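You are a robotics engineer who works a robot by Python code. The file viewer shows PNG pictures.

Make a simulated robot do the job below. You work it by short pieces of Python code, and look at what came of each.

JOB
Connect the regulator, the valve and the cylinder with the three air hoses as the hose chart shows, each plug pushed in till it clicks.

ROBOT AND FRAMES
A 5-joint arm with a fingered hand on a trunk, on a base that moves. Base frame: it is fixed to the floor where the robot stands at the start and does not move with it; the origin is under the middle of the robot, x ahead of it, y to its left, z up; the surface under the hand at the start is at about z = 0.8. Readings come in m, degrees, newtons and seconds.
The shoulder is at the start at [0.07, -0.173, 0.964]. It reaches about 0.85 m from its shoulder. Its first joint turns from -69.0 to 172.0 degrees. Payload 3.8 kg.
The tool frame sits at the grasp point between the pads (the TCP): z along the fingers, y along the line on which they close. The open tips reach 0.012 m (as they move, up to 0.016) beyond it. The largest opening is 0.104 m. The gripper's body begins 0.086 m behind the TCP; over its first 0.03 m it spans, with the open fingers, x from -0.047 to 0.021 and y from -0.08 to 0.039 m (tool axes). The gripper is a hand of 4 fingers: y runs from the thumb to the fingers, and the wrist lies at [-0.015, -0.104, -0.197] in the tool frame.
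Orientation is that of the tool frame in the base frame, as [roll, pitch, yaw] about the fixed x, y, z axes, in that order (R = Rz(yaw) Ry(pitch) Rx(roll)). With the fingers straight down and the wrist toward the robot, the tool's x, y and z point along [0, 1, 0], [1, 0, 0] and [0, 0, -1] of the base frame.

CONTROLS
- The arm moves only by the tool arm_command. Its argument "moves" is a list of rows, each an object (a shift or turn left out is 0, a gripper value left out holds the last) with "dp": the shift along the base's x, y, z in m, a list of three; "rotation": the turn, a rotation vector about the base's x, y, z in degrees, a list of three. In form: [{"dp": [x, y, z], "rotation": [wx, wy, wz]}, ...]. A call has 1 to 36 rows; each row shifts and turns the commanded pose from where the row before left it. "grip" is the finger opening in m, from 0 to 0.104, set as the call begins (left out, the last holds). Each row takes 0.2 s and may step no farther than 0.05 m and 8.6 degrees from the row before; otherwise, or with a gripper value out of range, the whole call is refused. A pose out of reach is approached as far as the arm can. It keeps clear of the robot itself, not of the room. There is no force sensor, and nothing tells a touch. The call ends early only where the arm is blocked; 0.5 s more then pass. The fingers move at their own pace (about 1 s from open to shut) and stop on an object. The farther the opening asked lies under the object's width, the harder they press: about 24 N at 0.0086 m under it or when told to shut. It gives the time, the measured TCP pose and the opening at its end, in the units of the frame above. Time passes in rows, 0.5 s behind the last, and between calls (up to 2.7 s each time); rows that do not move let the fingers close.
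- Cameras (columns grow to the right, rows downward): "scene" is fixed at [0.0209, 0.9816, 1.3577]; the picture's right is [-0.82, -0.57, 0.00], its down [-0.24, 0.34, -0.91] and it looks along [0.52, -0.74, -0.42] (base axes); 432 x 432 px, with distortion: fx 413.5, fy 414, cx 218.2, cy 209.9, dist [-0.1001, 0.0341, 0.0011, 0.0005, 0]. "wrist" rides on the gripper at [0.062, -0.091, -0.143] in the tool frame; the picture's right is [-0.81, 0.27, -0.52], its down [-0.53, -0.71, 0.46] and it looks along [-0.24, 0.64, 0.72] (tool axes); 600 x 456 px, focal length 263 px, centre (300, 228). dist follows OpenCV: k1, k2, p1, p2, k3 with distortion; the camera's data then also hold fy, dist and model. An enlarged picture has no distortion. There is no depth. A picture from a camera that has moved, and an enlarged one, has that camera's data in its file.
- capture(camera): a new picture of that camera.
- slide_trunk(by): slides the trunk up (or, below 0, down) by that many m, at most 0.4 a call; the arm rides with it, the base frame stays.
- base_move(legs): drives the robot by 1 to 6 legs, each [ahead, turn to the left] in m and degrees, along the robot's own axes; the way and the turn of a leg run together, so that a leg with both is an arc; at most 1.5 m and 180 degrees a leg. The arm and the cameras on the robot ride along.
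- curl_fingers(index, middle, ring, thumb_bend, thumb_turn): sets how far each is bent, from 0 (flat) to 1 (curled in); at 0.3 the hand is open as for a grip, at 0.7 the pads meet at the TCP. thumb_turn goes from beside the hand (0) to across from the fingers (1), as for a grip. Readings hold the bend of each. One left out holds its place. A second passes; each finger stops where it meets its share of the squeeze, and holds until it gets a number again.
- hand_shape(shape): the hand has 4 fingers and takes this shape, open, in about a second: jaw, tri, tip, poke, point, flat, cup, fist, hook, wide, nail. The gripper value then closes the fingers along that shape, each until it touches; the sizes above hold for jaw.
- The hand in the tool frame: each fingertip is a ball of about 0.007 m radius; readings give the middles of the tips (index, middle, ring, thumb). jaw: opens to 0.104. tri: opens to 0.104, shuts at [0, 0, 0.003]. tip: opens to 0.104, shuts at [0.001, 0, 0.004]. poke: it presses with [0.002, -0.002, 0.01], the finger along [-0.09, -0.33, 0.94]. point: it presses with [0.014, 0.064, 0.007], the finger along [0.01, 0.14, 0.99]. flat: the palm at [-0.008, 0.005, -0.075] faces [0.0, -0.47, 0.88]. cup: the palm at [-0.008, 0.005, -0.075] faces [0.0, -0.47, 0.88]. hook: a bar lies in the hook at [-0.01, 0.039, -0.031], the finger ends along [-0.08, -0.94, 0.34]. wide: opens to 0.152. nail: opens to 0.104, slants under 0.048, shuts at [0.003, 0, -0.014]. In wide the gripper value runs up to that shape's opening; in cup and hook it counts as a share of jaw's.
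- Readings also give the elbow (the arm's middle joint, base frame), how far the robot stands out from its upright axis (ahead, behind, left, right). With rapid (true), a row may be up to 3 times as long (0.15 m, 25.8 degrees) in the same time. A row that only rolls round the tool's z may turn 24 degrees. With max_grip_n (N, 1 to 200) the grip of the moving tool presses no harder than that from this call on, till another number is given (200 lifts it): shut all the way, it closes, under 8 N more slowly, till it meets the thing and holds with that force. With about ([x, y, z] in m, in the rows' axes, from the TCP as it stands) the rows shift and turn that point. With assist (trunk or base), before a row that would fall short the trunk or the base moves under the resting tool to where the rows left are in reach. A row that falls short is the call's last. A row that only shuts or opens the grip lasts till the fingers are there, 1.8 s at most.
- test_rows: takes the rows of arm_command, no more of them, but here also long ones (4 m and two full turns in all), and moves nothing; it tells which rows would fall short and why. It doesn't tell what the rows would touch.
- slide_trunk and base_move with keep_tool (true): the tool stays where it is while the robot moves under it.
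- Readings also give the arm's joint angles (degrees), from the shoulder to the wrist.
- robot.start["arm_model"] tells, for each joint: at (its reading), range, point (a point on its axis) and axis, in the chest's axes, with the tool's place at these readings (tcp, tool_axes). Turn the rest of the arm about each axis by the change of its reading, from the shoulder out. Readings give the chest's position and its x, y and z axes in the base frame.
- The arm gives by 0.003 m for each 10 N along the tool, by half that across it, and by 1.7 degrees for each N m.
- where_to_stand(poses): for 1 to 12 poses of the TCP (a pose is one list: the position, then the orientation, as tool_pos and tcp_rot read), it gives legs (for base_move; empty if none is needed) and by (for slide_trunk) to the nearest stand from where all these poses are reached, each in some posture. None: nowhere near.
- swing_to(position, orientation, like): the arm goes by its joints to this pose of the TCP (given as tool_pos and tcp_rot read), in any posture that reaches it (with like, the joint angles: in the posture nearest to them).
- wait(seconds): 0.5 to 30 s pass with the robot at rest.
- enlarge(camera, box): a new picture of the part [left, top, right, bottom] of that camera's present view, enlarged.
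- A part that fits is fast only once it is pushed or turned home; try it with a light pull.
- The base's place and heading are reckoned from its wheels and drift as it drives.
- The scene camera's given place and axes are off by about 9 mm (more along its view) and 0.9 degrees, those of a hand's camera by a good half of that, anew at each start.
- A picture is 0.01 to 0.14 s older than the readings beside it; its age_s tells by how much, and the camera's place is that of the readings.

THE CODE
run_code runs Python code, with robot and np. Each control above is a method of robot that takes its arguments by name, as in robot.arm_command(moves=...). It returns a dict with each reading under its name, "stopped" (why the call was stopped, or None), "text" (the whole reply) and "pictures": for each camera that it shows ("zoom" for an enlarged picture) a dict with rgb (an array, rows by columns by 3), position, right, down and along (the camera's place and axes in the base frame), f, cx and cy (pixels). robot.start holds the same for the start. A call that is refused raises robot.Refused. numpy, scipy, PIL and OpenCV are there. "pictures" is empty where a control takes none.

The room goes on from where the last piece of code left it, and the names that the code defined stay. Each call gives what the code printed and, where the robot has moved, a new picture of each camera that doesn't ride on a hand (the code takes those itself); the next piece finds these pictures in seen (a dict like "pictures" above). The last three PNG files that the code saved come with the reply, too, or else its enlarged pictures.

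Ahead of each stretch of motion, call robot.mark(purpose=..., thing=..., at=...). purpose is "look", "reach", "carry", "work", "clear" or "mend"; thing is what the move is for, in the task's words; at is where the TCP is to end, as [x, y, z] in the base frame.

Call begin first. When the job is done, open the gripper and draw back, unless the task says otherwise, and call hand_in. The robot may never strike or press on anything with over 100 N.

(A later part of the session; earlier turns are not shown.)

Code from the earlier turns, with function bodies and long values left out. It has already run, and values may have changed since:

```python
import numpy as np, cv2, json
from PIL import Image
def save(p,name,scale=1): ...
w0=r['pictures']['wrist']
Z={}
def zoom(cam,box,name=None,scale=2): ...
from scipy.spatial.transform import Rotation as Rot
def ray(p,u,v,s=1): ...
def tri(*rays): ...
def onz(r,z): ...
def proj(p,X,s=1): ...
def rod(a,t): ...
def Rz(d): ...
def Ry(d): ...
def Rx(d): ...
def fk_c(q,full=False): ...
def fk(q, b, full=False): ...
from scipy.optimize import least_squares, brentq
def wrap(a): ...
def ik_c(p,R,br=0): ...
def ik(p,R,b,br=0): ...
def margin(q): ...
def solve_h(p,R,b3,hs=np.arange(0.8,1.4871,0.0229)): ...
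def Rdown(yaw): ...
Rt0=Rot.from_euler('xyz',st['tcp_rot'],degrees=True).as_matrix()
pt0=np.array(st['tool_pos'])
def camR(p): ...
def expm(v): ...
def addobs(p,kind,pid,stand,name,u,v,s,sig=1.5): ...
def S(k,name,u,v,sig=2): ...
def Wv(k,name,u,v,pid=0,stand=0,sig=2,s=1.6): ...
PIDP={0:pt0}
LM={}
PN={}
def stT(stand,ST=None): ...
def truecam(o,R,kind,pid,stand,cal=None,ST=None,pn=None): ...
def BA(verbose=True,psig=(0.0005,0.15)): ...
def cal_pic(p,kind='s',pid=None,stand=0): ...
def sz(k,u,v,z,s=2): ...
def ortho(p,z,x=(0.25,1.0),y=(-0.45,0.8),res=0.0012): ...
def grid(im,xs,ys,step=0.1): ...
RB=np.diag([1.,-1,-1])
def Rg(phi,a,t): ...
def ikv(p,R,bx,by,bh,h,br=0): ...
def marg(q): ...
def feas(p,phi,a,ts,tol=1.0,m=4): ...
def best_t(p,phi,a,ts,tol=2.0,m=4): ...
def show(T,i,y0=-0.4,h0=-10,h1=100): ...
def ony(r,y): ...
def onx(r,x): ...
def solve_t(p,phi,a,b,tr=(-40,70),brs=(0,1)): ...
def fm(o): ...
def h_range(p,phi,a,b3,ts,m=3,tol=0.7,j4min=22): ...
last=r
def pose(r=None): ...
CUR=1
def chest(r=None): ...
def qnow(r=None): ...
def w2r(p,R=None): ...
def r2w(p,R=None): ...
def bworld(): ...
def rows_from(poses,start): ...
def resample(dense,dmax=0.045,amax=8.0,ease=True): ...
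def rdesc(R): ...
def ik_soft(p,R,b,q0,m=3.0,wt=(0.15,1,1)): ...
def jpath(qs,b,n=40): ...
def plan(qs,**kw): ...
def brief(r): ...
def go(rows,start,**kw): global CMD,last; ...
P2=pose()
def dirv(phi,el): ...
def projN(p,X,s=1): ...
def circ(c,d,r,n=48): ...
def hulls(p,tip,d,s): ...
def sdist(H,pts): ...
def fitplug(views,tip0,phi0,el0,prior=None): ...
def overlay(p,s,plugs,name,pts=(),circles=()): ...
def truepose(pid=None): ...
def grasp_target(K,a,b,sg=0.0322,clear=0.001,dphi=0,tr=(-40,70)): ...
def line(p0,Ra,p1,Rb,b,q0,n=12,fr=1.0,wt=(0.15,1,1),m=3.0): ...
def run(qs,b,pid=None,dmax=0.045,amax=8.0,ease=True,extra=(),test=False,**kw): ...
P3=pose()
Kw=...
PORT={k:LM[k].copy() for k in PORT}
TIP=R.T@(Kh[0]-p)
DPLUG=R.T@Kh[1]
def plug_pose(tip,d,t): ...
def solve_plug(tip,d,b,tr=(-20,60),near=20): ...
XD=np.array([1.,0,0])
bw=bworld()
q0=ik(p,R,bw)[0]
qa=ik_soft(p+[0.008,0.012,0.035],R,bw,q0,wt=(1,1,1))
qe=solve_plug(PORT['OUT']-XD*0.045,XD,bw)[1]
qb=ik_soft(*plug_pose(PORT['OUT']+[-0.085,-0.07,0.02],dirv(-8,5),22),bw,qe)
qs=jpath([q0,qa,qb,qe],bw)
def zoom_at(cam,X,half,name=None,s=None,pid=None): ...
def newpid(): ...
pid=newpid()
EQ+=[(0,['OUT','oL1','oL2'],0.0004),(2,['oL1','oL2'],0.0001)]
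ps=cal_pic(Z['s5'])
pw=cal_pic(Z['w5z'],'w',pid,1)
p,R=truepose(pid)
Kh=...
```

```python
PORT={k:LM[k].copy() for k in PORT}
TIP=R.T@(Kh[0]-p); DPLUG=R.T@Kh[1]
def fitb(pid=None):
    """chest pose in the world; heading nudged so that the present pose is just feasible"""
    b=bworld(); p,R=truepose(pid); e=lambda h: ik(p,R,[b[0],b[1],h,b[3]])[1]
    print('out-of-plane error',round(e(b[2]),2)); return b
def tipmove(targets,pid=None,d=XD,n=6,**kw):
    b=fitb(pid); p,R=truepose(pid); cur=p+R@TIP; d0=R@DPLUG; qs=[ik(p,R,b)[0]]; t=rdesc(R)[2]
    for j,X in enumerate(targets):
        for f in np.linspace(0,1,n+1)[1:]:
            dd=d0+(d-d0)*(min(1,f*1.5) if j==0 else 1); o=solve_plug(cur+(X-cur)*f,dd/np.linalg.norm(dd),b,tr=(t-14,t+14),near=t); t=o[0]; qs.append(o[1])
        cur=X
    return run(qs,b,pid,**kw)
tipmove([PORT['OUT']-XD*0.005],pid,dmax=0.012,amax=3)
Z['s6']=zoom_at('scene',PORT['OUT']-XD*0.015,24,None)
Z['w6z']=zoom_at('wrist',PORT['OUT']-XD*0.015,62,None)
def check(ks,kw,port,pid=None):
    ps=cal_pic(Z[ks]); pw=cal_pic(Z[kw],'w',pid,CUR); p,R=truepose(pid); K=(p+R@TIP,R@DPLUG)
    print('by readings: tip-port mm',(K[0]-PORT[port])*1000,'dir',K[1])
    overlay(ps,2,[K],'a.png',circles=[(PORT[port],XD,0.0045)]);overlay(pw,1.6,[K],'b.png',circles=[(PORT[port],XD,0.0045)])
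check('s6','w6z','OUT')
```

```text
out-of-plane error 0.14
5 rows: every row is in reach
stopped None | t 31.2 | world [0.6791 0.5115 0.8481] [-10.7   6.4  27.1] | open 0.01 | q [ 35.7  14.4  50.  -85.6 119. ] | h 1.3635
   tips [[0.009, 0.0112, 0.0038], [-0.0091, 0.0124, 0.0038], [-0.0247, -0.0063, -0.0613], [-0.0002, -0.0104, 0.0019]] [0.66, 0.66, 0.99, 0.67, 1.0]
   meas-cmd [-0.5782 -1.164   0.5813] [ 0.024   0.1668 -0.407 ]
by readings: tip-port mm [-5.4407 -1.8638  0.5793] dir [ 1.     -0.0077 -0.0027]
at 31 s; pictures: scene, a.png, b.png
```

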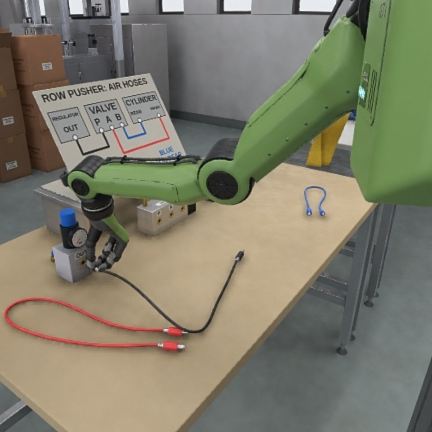

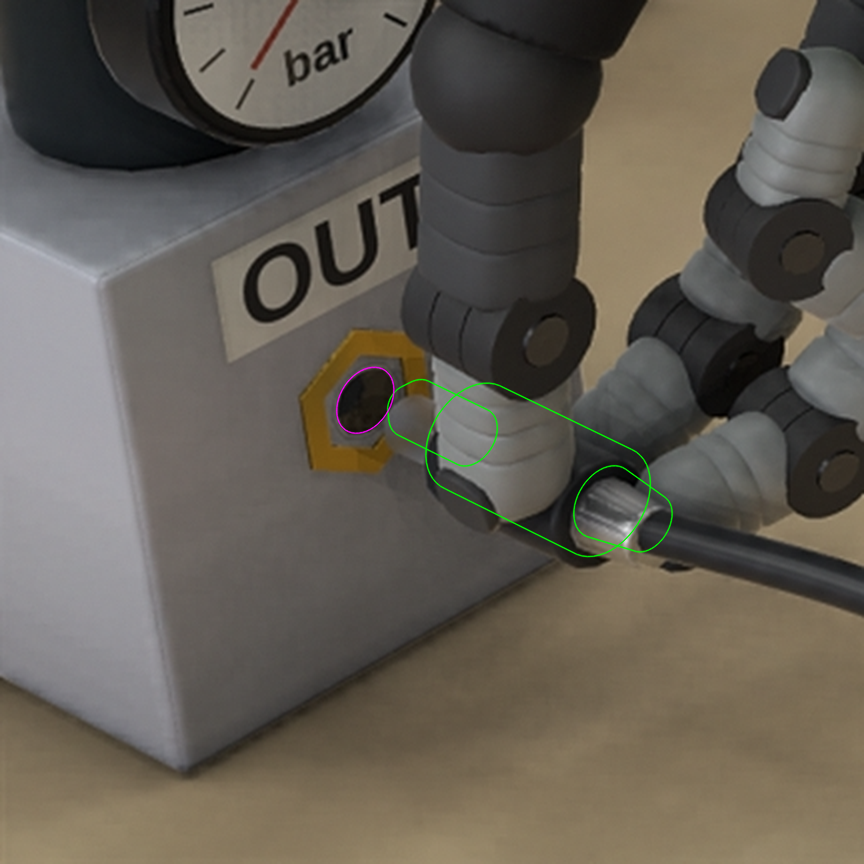

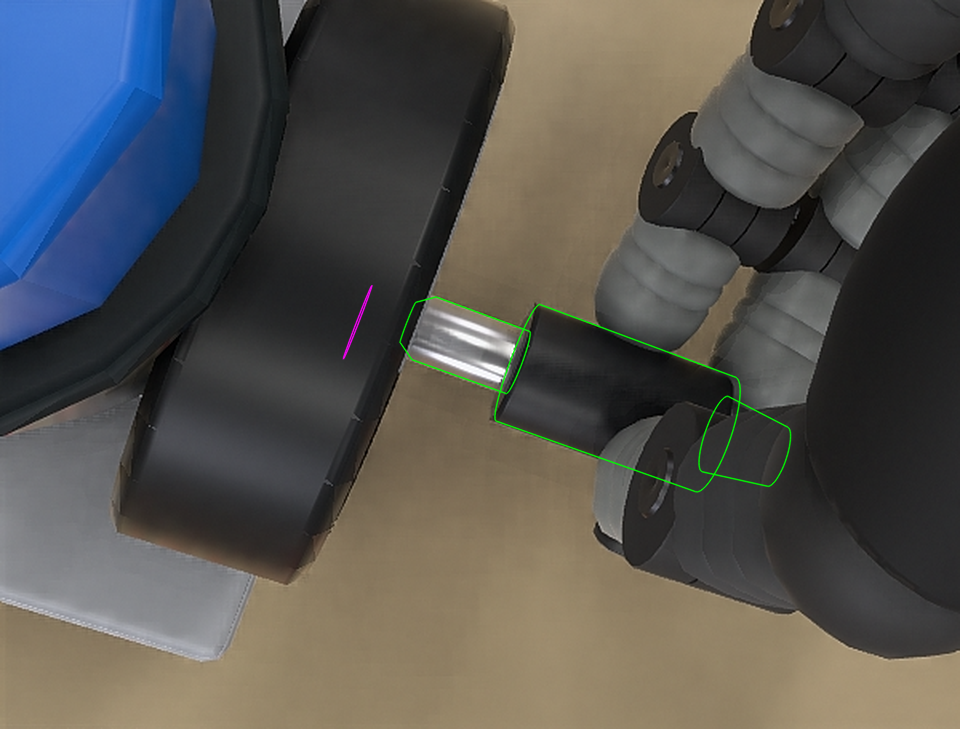

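```python
Z['w6y']=zoom_at('wrist',PORT['OUT']+[0.0,0,0.03],100,'b.png',1.6)
Z['s6y']=zoom_at('scene',PORT['OUT']-XD*0.006,14,'a.png',2)
pw=cal_pic(Z['w6y'],'w',None,CUR)
print({n:projN(pw,LM[n],1.6).round() for n in ['r_ftl','r_ftr','r_btl','OUT']},pw['position']-LM['OUT'])
print(LM['r_ftl']-LM['OUT'],LM['r_ftr']-LM['OUT'])
```

```text
{'r_ftl': array([[395., 589.]]), 'r_ftr': array([[556., 163.]]), 'r_btl': array([[-31., 462.]]), 'OUT': array([[473., 371.]])} [0.005  0.0075 0.1863]
[0.0002 0.0345 0.0355] [ 0.0007 -0.0339  0.0357]
at 31 s; pictures: b.png, a.png
```

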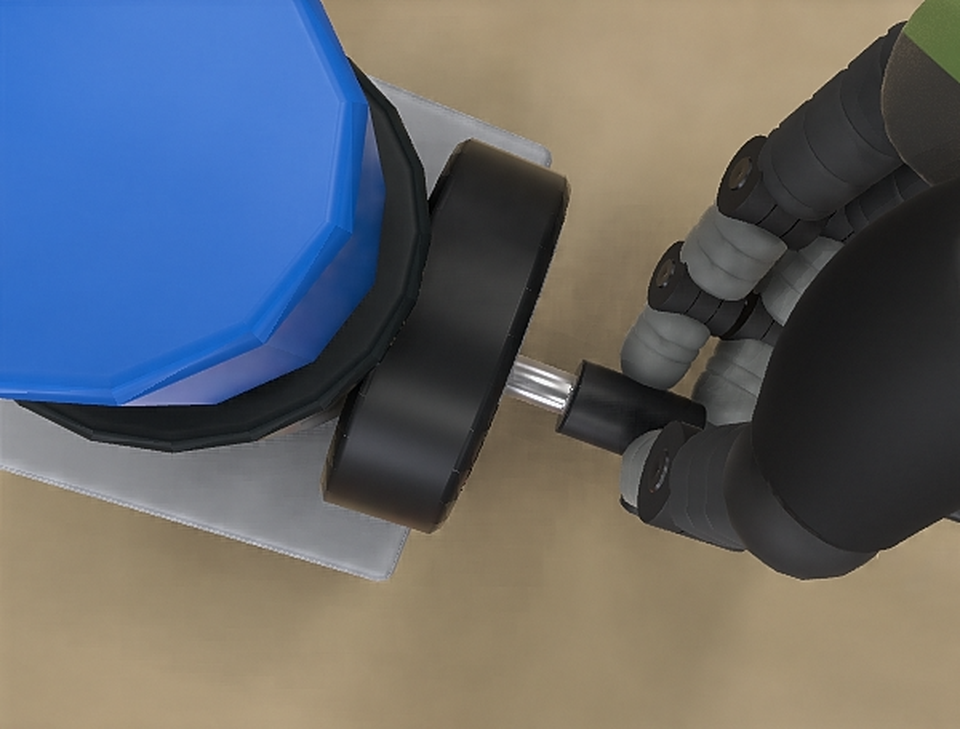

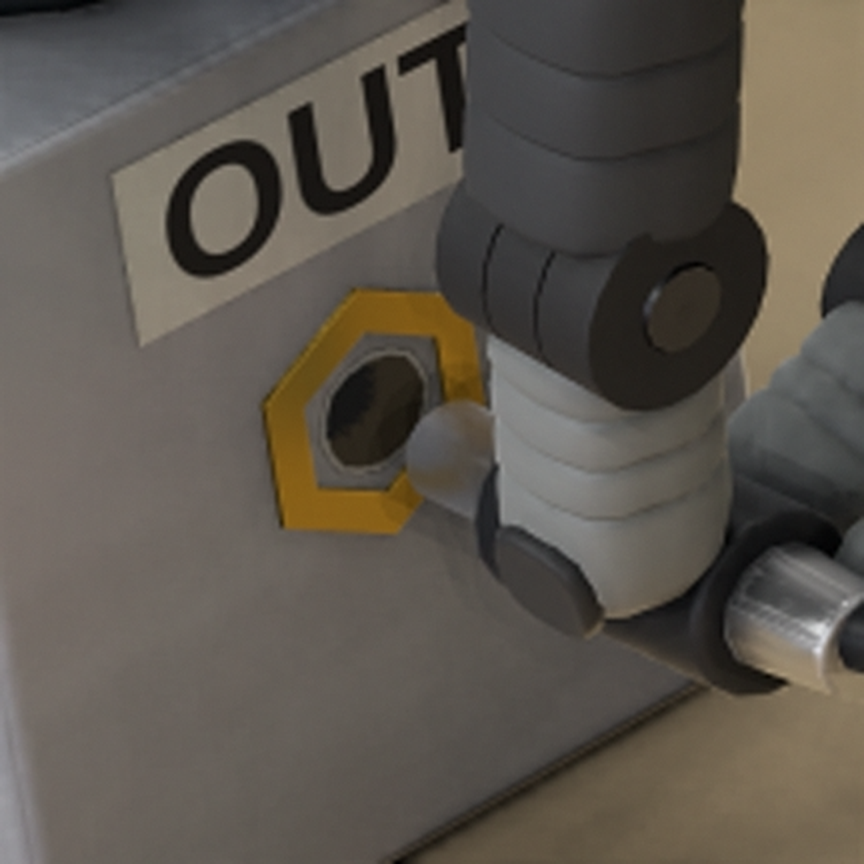

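```python
def handfix(sviews,wobs,pid=None,sig=0.0012):
    """translation of the true hand from the readings; sviews: plug outline in scene pictures; wobs: (pic,s,X,uv,sig px) static marks in the wrist camera"""
    p,R=truepose(pid); tip=p+R@TIP; d=R@DPLUG
    def f(x):
        dl=x/1000; r=list(dl/sig)
        for ps,s,pts in sviews:
            H=hulls(ps,tip+dl,d,s); mm=((tip-ps['position'])@ps['along'])/ps['f']/s*1000
            for nm in pts: r+=list(sdist(H[nm],np.array(pts[nm],float))*mm/0.25)
        for pw,s,X,uv,sg in wobs: r+=list((projN(pw,X-dl,s)[0]-uv)/sg)
        return np.array(r)
    sol=least_squares(f,np.zeros(3),loss='soft_l1'); print('fix mm',sol.x,'sd',np.sqrt(np.diag(np.linalg.inv(sol.jac.T@sol.jac))).round(2),'res',sol.fun.round(1))
    return sol.x/1000
ps=cal_pic(Z['s6y']); O=PORT['OUT']; print(projN(ps,O,2))
dl=handfix([(ps,2,dict(nip=[(406,452),(455,400),(420,490),(470,516)],body=[(476,525),(660,660),(745,694),(800,510)],fer=[(790,544),(760,670)]))],
 [(pw,1.6,O+[0.0003,0.0345,0.0357],(389,582),3),(pw,1.6,O+[0.0003,-0.0345,0.0357],(553,151),3)])
p,R=truepose(); print('tip-port',(p+R@TIP+dl-O)*1000)
overlay(ps,2,[(p+R@TIP+dl,R@DPLUG)],'a.png',circles=[(O,XD,0.0045)])
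```

```text
[[374.5314 409.9658]]
fix mm [-0.8613  1.2107 -1.1192] sd [0.36 0.25 0.29] res [-0.7  1.  -0.9  1.  -0.2  0.5  0.5 -0.6 -0.2 -1.8 -1.4  0.5  0.1  0.9 -0.6  1.6 -0.3]
tip-port [-6.3021 -0.6531 -0.5399]
at 31 s; pictures: a.png
```

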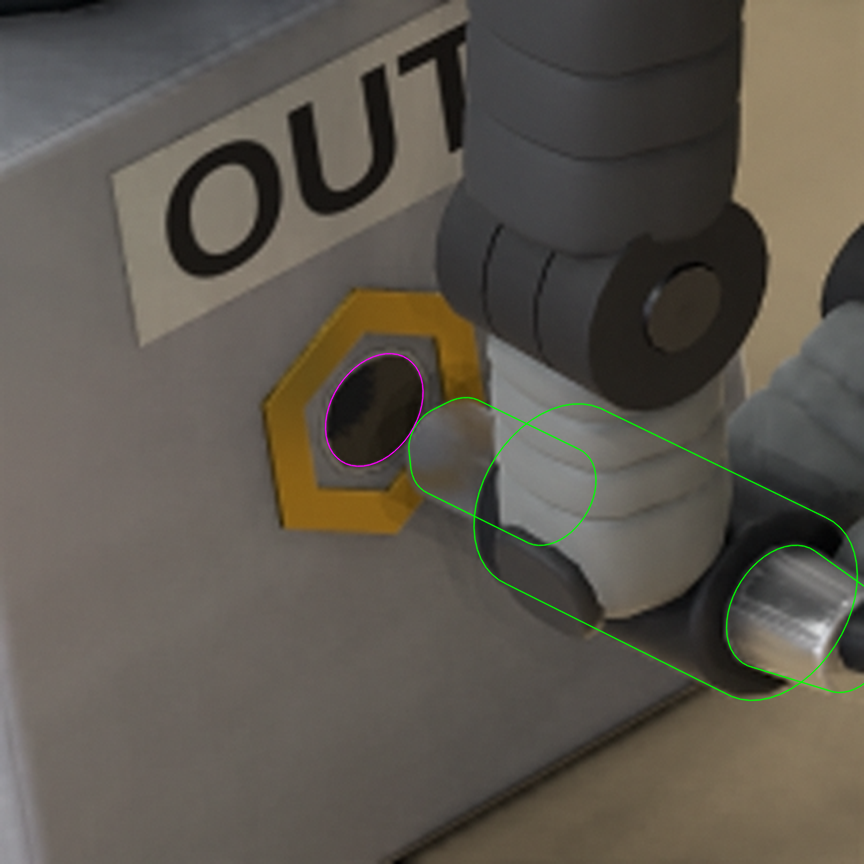

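```python
PN['fix']=np.r_[stT(CUR)[0].T@dl,0,0,0]; 
robot.mark(purpose='work',thing='black hose, first plug into regulator OUT',at=[float(x) for x in w2r(PORT['OUT']-XD*0.018)])
tipmove([O-XD*0.003,O+XD*0.006],'fix',dmax=0.004,amax=2,ease=False)
PN.pop('fix')
Z['s7']=zoom_at('scene',PORT['OUT']-XD*0.015,24,None)
Z['w7z']=zoom_at('wrist',PORT['OUT']-XD*0.015,62,None)
check('s7','w7z','OUT')
```

```text
out-of-plane error 0.1
4 rows: every row is in reach
stopped None | t 32.4 | world [0.6895 0.5101 0.8475] [-10.1   6.2  27.2] | open 0.0089 | q [ 38.8  14.6  44.2 -82.9 117.7] | h 1.3635
   tips [[0.009, 0.0112, 0.0038], [-0.0087, 0.013, 0.0041], [-0.025, -0.0058, -0.062], [-0.0015, -0.0088, 0.0019]] [0.66, 0.66, 0.99, 0.67, 1.0]
   meas-cmd [-2.1151 -1.6427 -1.1381] [-0.1558  0.3361  0.1703]
by readings: tip-port mm [ 4.9462 -2.9204 -0.1287] dir [ 1.      0.003  -0.0058]
at 32 s; pictures: scene, a.png, b.png
```

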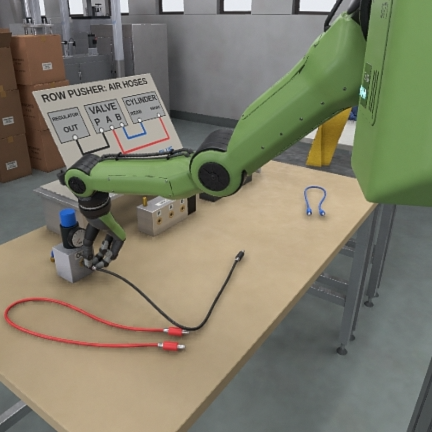

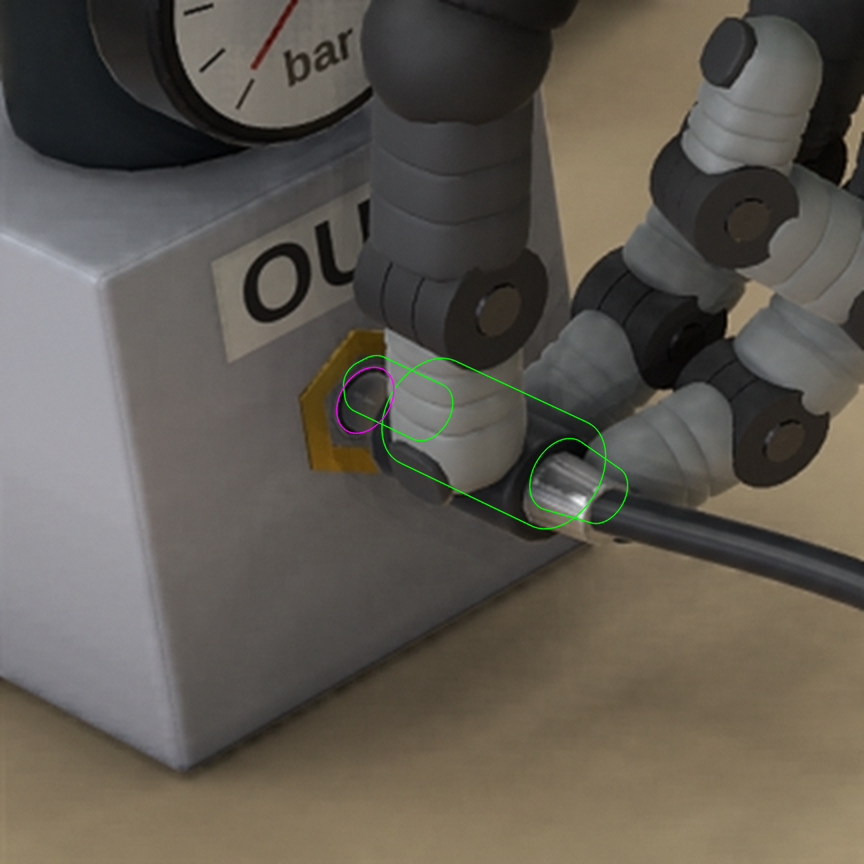

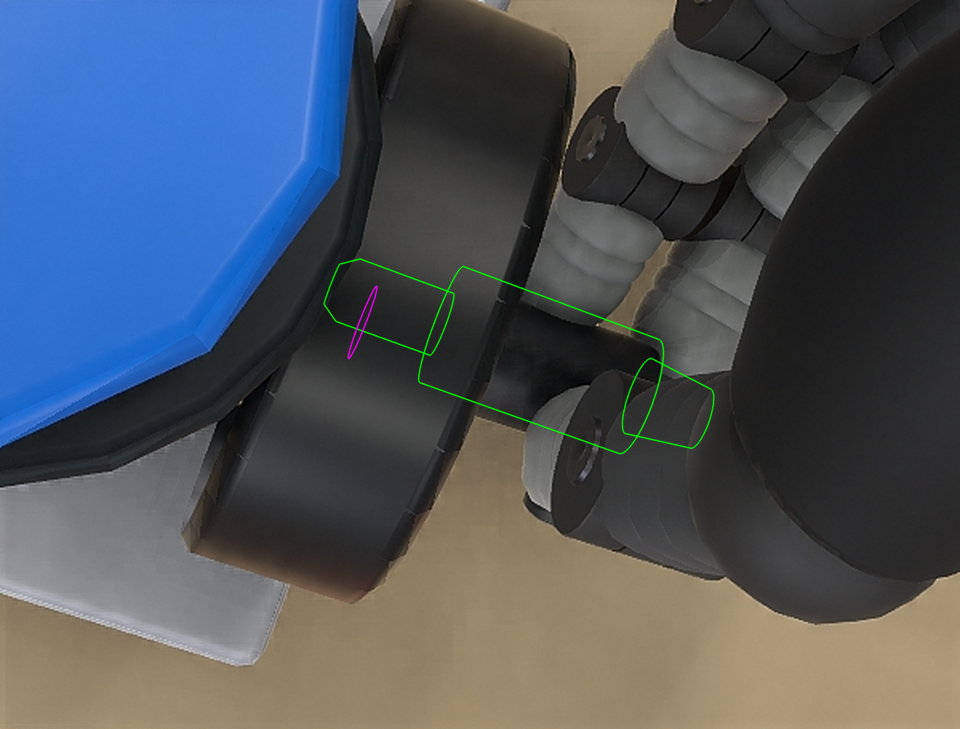

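```python
Z['s7y']=zoom_at('scene',PORT['OUT']-XD*0.014,14,'a.png',2)
ps=cal_pic(Z['s7y'])
for dep in (2,5): print(dep,{k:(v.min(0).round(),v.max(0).round()) for k,v in hulls(ps,O+XD*dep/1000,XD,2).items()})
overlay(ps,2,[(O+XD*0.004,XD)],'b.png',circles=[(O,XD,0.0045)])
```

```text
2 {'nip': (array([269., 331.]), array([456., 478.])), 'body': (array([335., 337.]), array([718., 631.])), 'fer': (array([588., 477.]), array([755., 623.]))}
5 {'nip': (array([244., 319.]), array([431., 465.])), 'body': (array([309., 324.]), array([691., 618.])), 'fer': (array([561., 464.]), array([728., 610.]))}
at 32 s; pictures: a.png, b.png
```

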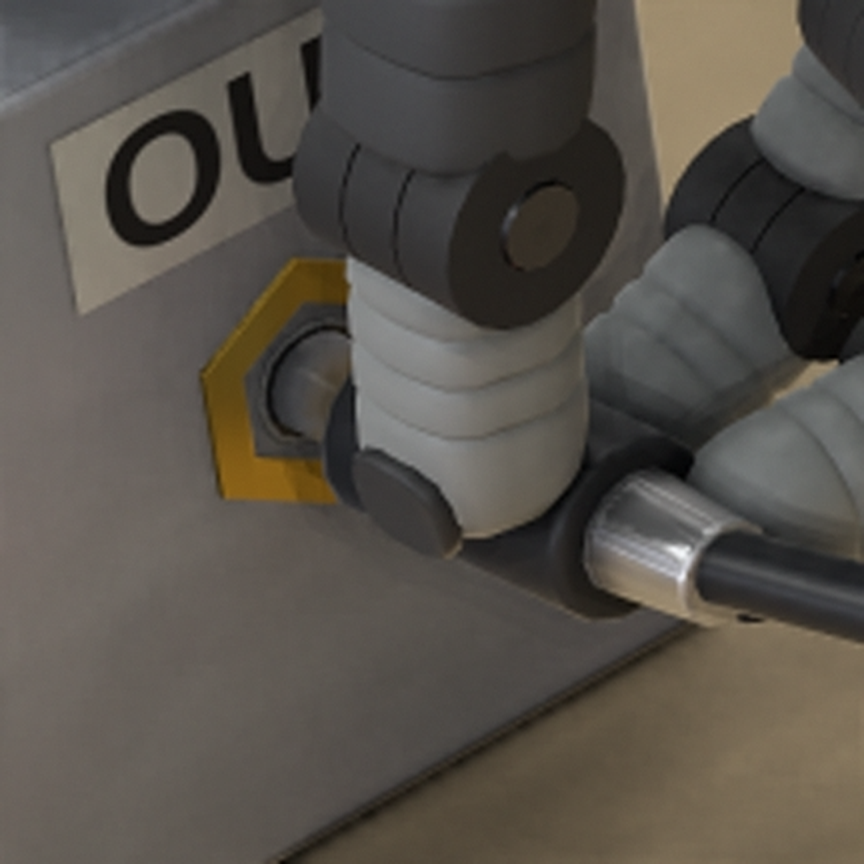

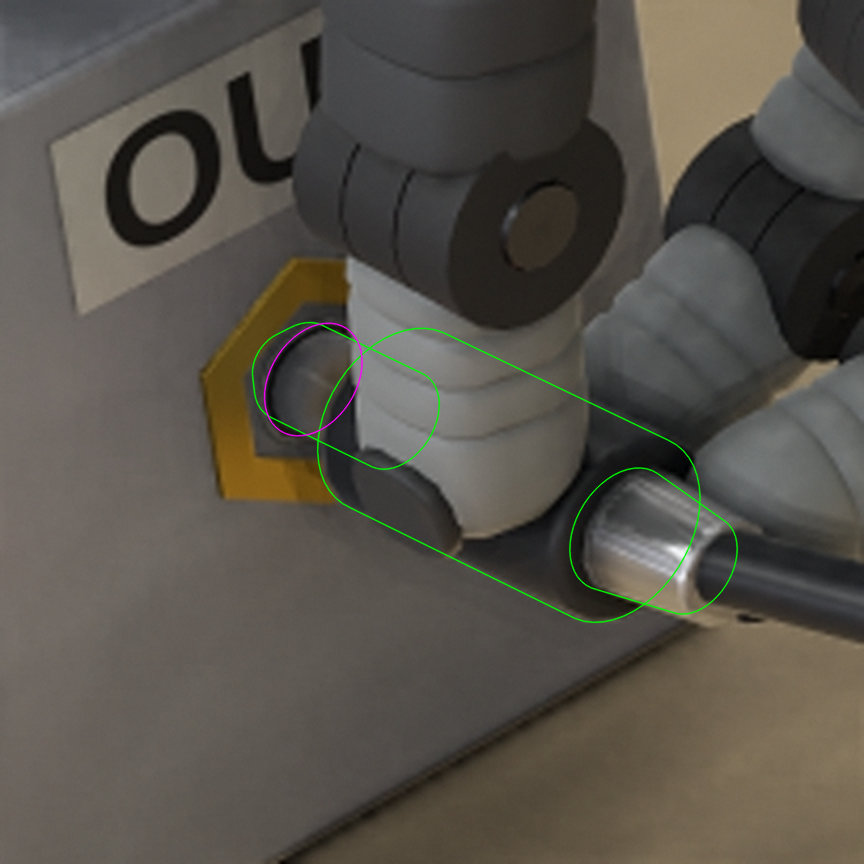

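```python
def towin(p,box,s=9):
    """resample a wrist zoom to a fixed window of the full picture"""
    k=263.1*s/p['f']; M=np.array([[k,0,(300-box[0])*s-k*p['cx']+0.5*k-0.5],[0,k,(228-box[1])*s-k*p['cy']+0.5*k-0.5]])
    return cv2.warpAffine(p['rgb'],M,((box[2]-box[0])*s,(box[3]-box[1])*s),flags=cv2.INTER_CUBIC)
def cmp(k1,k2,name='a.png',box=(255,225,345,320)):
    A,B=towin(Z[k1],box),towin(Z[k2],box); g=lambda x:(255*(cv2.cvtColor(x,cv2.COLOR_RGB2GRAY)/255.)**0.6).astype(np.uint8)
    Image.fromarray(np.dstack([g(A),g(B),g(B)])).save(name)
cmp('w6z','w7z')
print(last['text'])
```

```text
time_s: 32.4
tool_pos: [0.7024, 0.499, 0.8475]
tcp_rot: [-152.6, -6.2, -10.4]
opening: 0.0089
shape: tri
bend: [0.66, 0.66, 0.99, 0.67, 1.0]
fingertips: [[0.009, 0.0112, 0.0038], [-0.0087, 0.013, 0.0041], [-0.025, -0.0058, -0.062], [-0.0015, -0.0088, 0.0019]]
joint angles: [38.8, 14.6, 0.0, 44.2, 0.0, -82.9, 117.7]
elbow: [0.3927, 0.4414, 1.1261]
joints allow a turn about the tool's z of: [0.0, 0.0]
trunk travel left (down, up): [-0.816, 0.124]
robot x, y, heading: [0.0164, 0.5411, 26.0]
stands out: [0.666, 0.272, 0.309, 0.403]
chest position: [0.0132, 0.5393, 1.3635]
chest axes: [[0.9001, 0.4357, 0.0005], [-0.4357, 0.9001, 0.0], [-0.0005, -0.0002, 1.0]]
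at 32 s; pictures: a.png
```

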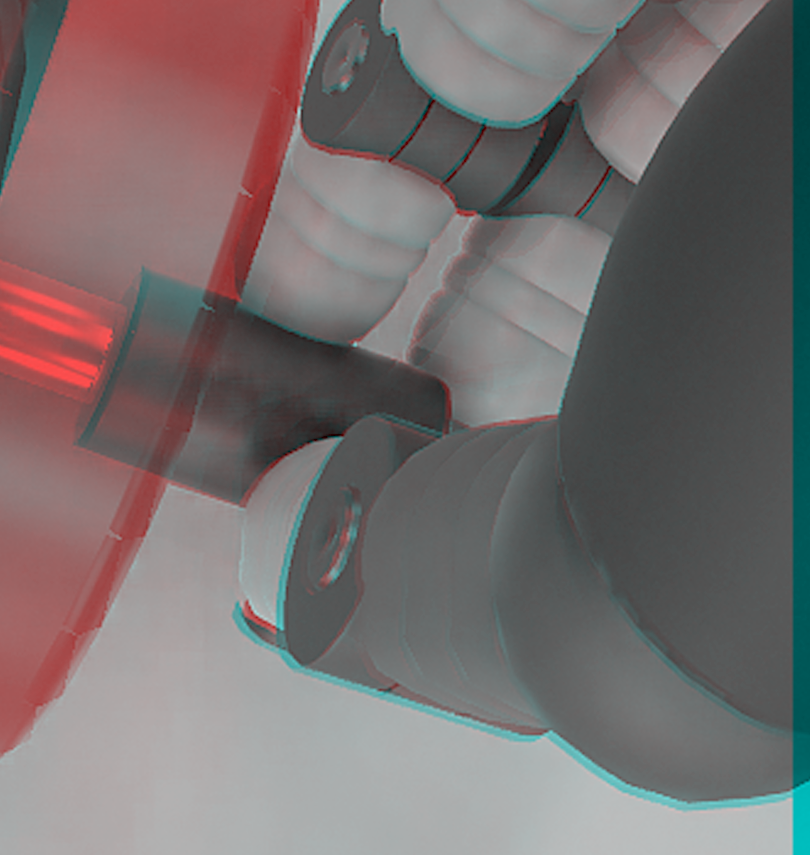

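```python
def rel(pic,P):
    return (P[1].T@(np.array(pic['position'])-P[0])*1000).round(1), np.degrees(Rot.from_matrix(P[1].T@camR(pic)@HE_R.T).as_rotvec()).round(2)
HE_R=Rt0.T@camR(w0)
print(rel(w0,(pt0,Rt0)),rel(Z['w2z'],P2),rel(Z['w3z'],P3),rel(Z['w7z'],pose()))
r=robot.capture(camera='wrist'); print(r.keys(), rel(r['pictures']['wrist'],pose()),r['pictures']['wrist']['position'],Z['w7z']['position'])
r=robot.test_rows(moves=[{}]); print(r.keys()); print(r['text'])
```

```text
(array([  62.6,  -90. , -142. ]), array([0., 0., 0.])) (array([  62.9,  -91.1, -143.1]), array([-0.15, -0.24,  0.08])) (array([  64.4,  -91.3, -142.1]), array([-0.26, -0.13, -0.07])) (array([  62.9,  -90.3, -144. ]), array([-0.13, -0.08,  0.07]))
dict_keys(['stopped', 'text', 'taken', 'pictures']) (array([  62.9,  -90.3, -144. ]), array([-0.13, -0.08,  0.07])) [0.7484 0.5047 1.0227] [0.7484 0.5047 1.0227]
dict_keys(['stopped', 'text', 'every row is in reach', 'fingertips at the last pose, as now bent (base frame)', 'pictures'])
every row is in reach
fingertips at the last pose, as now bent (base frame): [[0.713, 0.49, 0.84], [0.695, 0.493, 0.838], [0.669, 0.484, 0.903], [0.705, 0.511, 0.851]]
at 32 s; pictures: scene
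```

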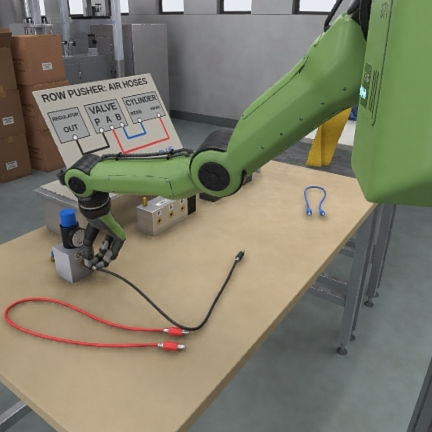

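```python
def push(deltas,step=0.003,**kw):
    """shift the held plug by world deltas, rolling about its axis as the five joints need"""
    b=bworld(); p,R=truepose(); tip=p+R@TIP; d=R@DPLUG; t0=rdesc(R)[2]; Rs,_=stT(CUR)
    t=solve_plug(tip,d,b,tr=(t0-14,t0+14),near=t0)[0]; P=[plug_pose(tip,d,t)]
    for dl in deltas:
        dl=np.array(dl,float); n=max(1,int(np.ceil(np.linalg.norm(dl)/step)))
        for i in range(n):
            tip=tip+dl/n; t=solve_plug(tip,d,b,tr=(t-14,t+14),near=t)[0]; P.append(plug_pose(tip,d,t))
    P=[(Rs.T@a,Rs.T@B) for a,B in P]
    return go(rows_from(P[1:],P[0]),pose(),**kw)
def look(port,deps=(0.0138,),tag='x',half=16):
    O=PORT[port]
    Z['s'+tag]=zoom_at('scene',O-XD*0.010,half,'a.png',2); ps=cal_pic(Z['s'+tag])
    overlay(ps,2,[(O+XD*d,XD) for d in deps],'b.png',circles=[(O,XD,0.0045)])
    Z['w'+tag]=zoom_at('wrist',O-XD*0.015,62,'c.png')
push([[0.009,0.0006,0]])
look('OUT',tag='8')
```

```text
stopped None | t 33.7 | world [0.6955 0.5114 0.848 ] [-10.3   6.1  27.6] | open 0.0097 | q [ 41.2  14.6  39.5 -80.5 117.2] | h 1.3633
   tips [[0.009, 0.0112, 0.0038], [-0.0104, 0.0128, 0.0041], [-0.025, -0.0058, -0.062], [-0.0028, -0.0087, 0.0024]] [0.67, 0.66, 1.0, 0.67, 1.0]
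   meas-cmd [-3.0031  0.7991  0.5004] [ 0.0031  0.0275 -0.1547]
at 34 s; pictures: scene, a.png, b.png, c.png
```

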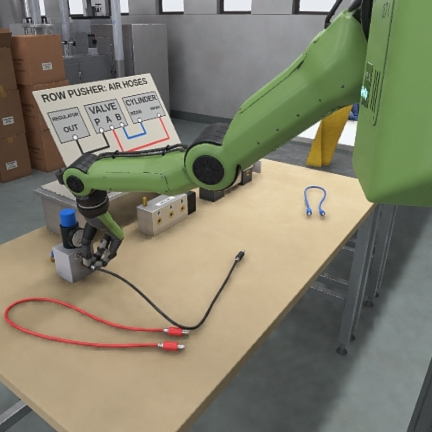

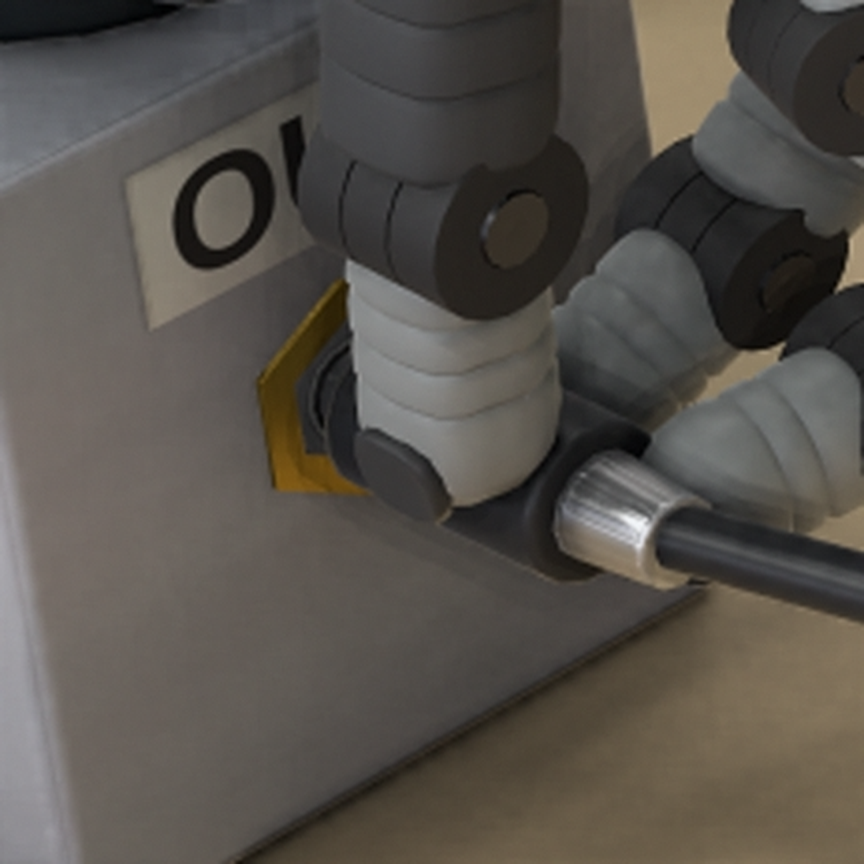

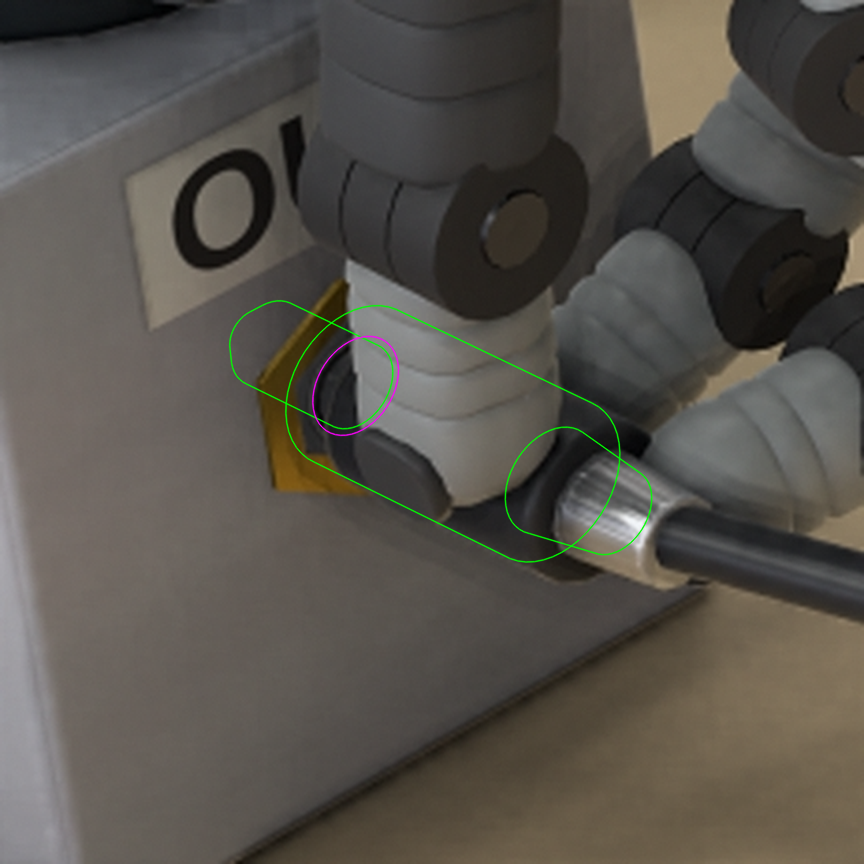

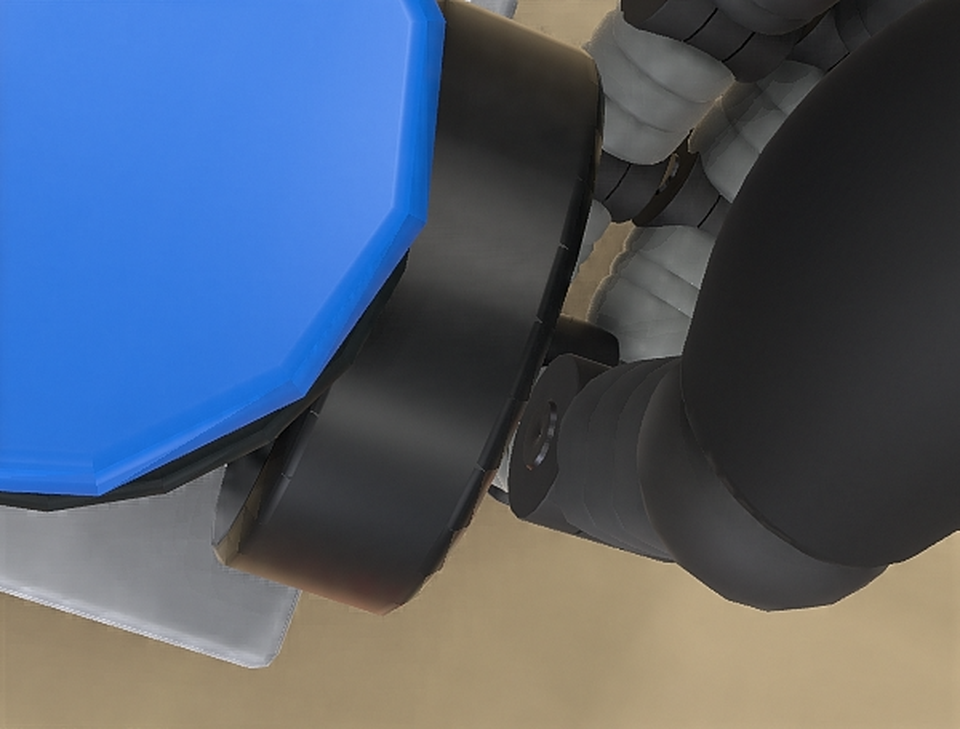

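```python
push([[0.004,0.0007,0]],step=0.002)
look('OUT',deps=(0.0085,),tag='9')
```

```text
stopped None | t 34.7 | world [0.7003 0.5108 0.8473] [-10.3   6.   27.8] | open 0.0092 | q [ 42.5  14.6  37.1 -79.4 117. ] | h 1.3633
   tips [[0.009, 0.0112, 0.0038], [-0.0104, 0.0128, 0.0041], [-0.0253, -0.0058, -0.061], [-0.0009, -0.0085, 0.0023]] [0.67, 0.66, 0.99, 0.68, 1.0]
   meas-cmd [ 0.7963 -1.2502 -0.6997] [-0.0148  0.0629  0.0226]
at 35 s; pictures: scene, a.png, b.png, c.png
```

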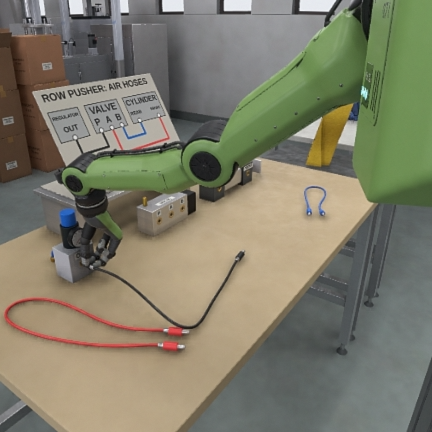

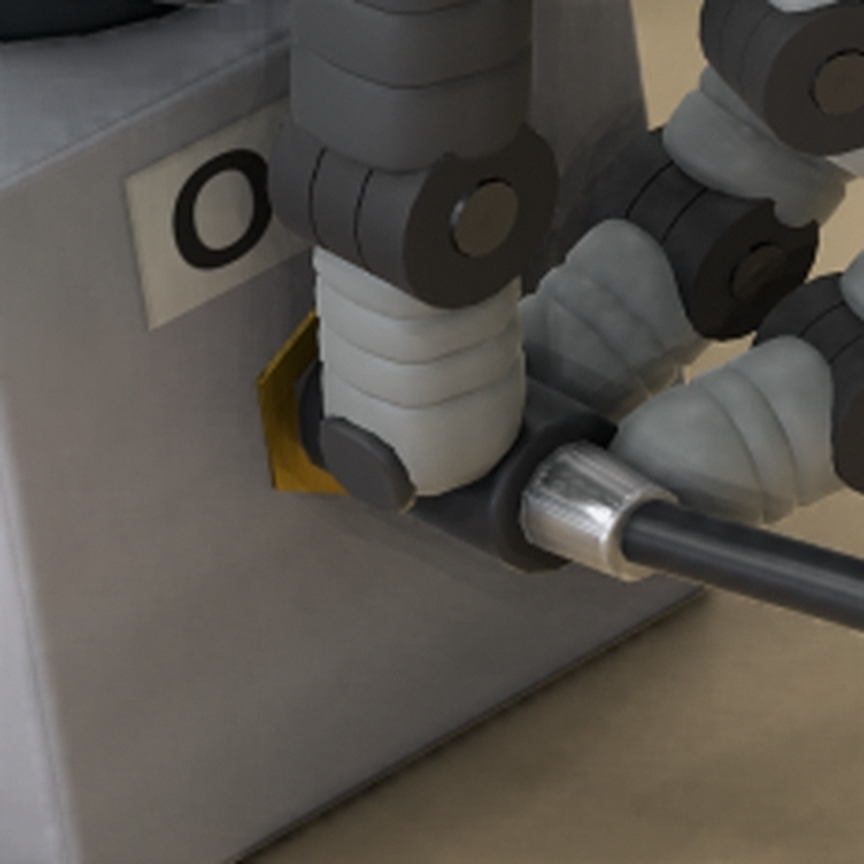

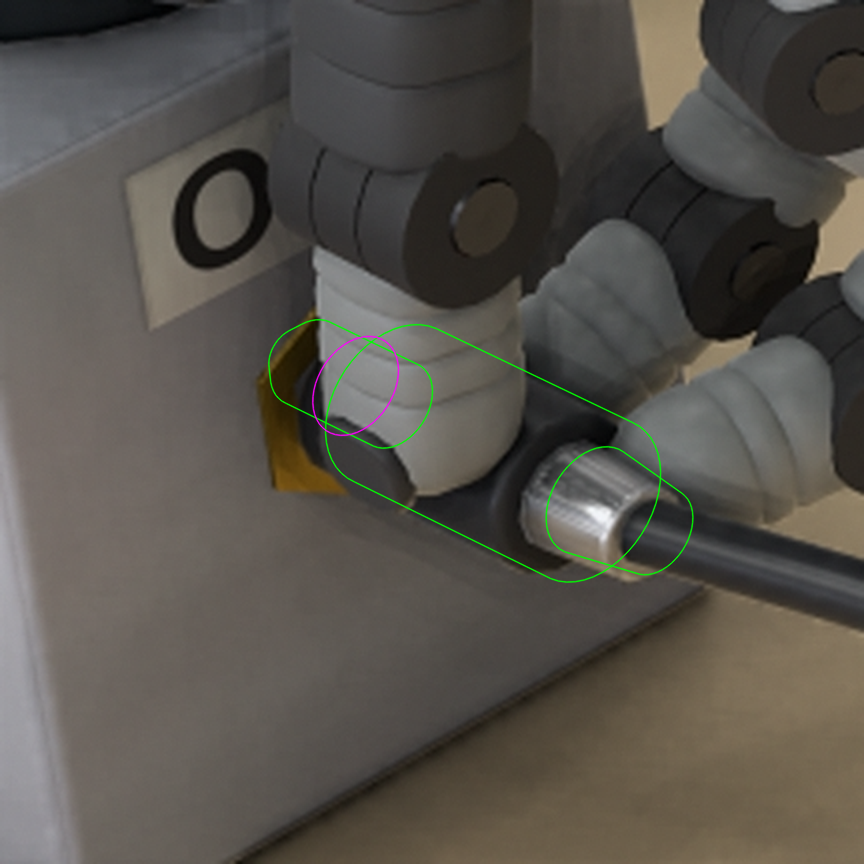

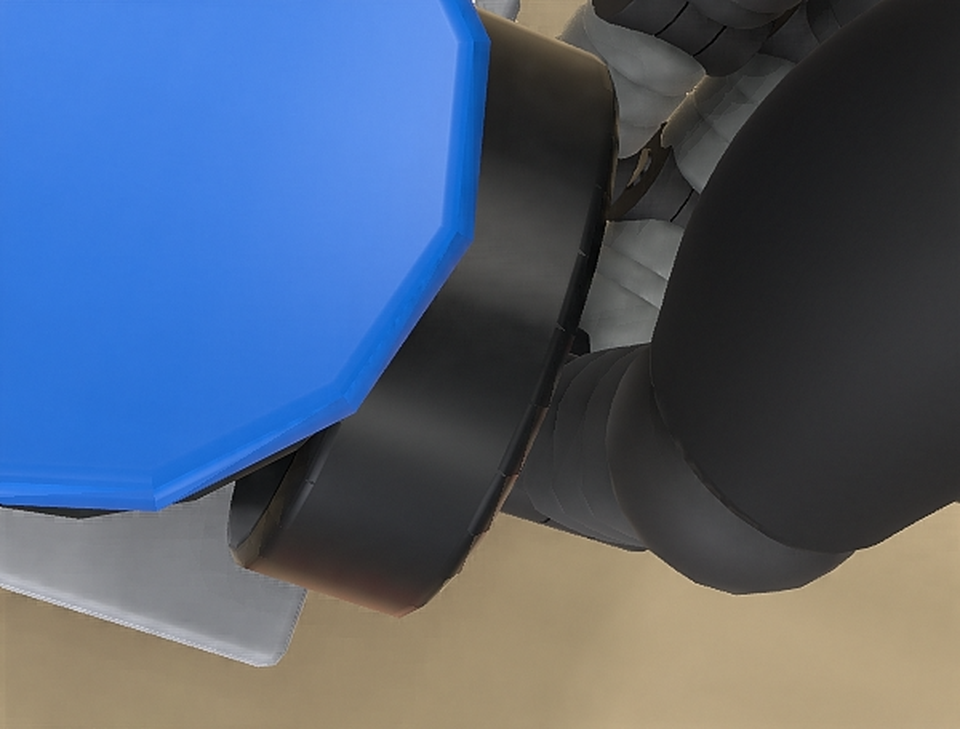

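```python
push([[0.003,0.0,0.0003]],step=0.0015)
look('OUT',deps=(0.013,),tag='10')
```

```text
stopped None | t 35.7 | world [0.7016 0.511  0.8478] [-10.3   5.7  27.9] | open 0.0092 | q [ 43.9  14.7  34.6 -78.4 116.7] | h 1.3625
   tips [[0.009, 0.0112, 0.0038], [-0.0098, 0.0126, 0.0031], [-0.0253, -0.0058, -0.061], [-0.0009, -0.0085, 0.0023]] [0.67, 0.66, 0.99, 0.68, 1.0]
   meas-cmd [-1.6999  0.1347  0.2002] [0.0033 0.2773 0.0117]
at 36 s; pictures: scene, a.png, b.png, c.png
```

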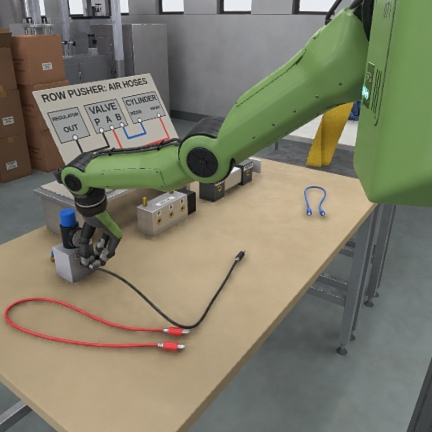

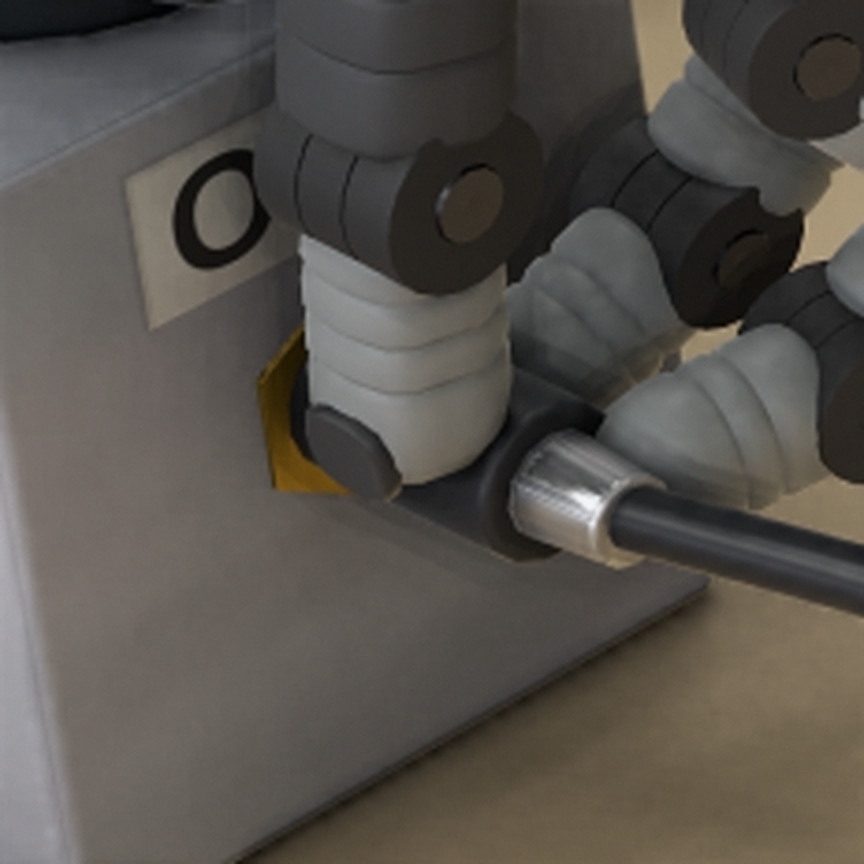

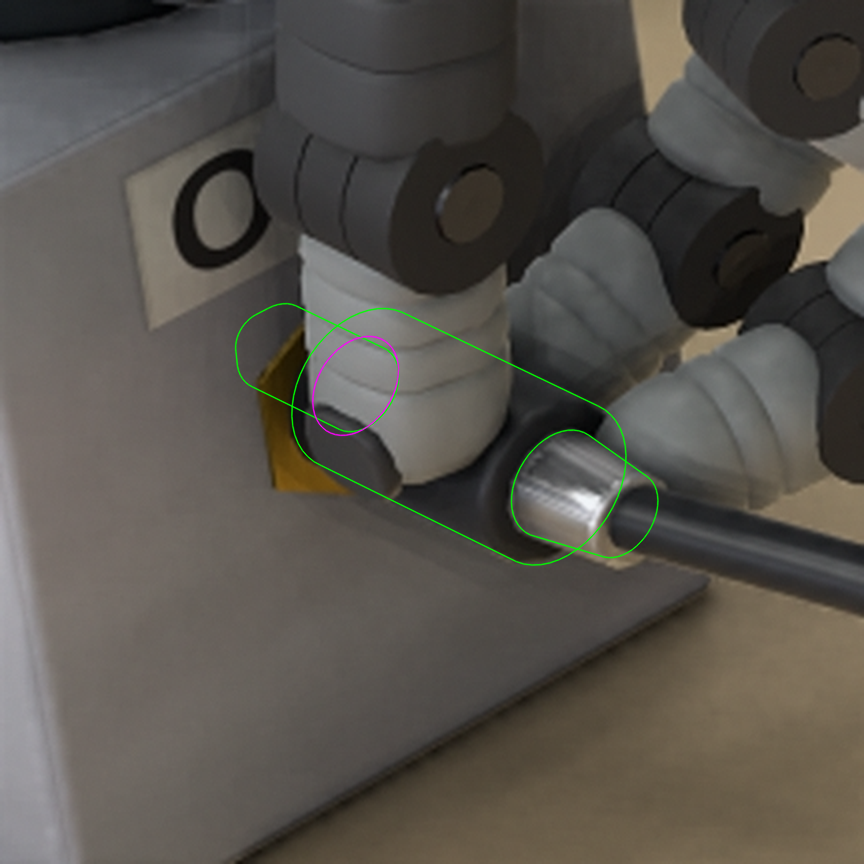

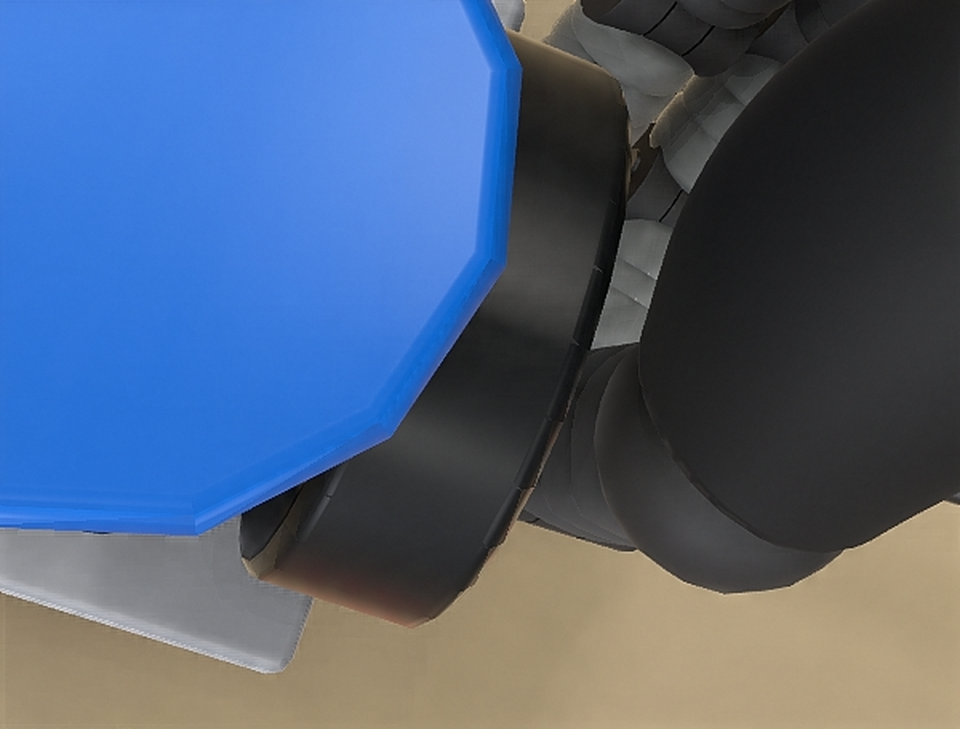

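```python
push([[0.0015,0.0,-0.0002]],step=0.0015)
look('OUT',deps=(0.013,),tag='11')
def cmps(k1,k2,name='c.png'):
    g=lambda x:(255*(cv2.cvtColor(x,cv2.COLOR_RGB2GRAY)/255.)**0.6).astype(np.uint8)
    A,B=g(Z[k1]['rgb']),g(Z[k2]['rgb']); Image.fromarray(np.dstack([A,B,B])).resize((864,864),Image.LANCZOS).save(name)
cmps('s10','s11')
```

```text
stopped None | t 36.3 | world [0.7017 0.511  0.8475] [-10.3   5.7  27.9] | open 0.0094 | q [ 44.1  14.7  34.  -78.1 116.6] | h 1.3625
   tips [[0.009, 0.0109, 0.0041], [-0.0097, 0.0125, 0.0027], [-0.0253, -0.0058, -0.061], [-0.0009, -0.0085, 0.0023]] [0.67, 0.66, 0.99, 0.67, 1.0]
   meas-cmd [-1.3999  0.0201 -0.0998] [-0.0974  0.0005  0.0012]
at 36 s; pictures: scene, a.png, b.png, c.png
```

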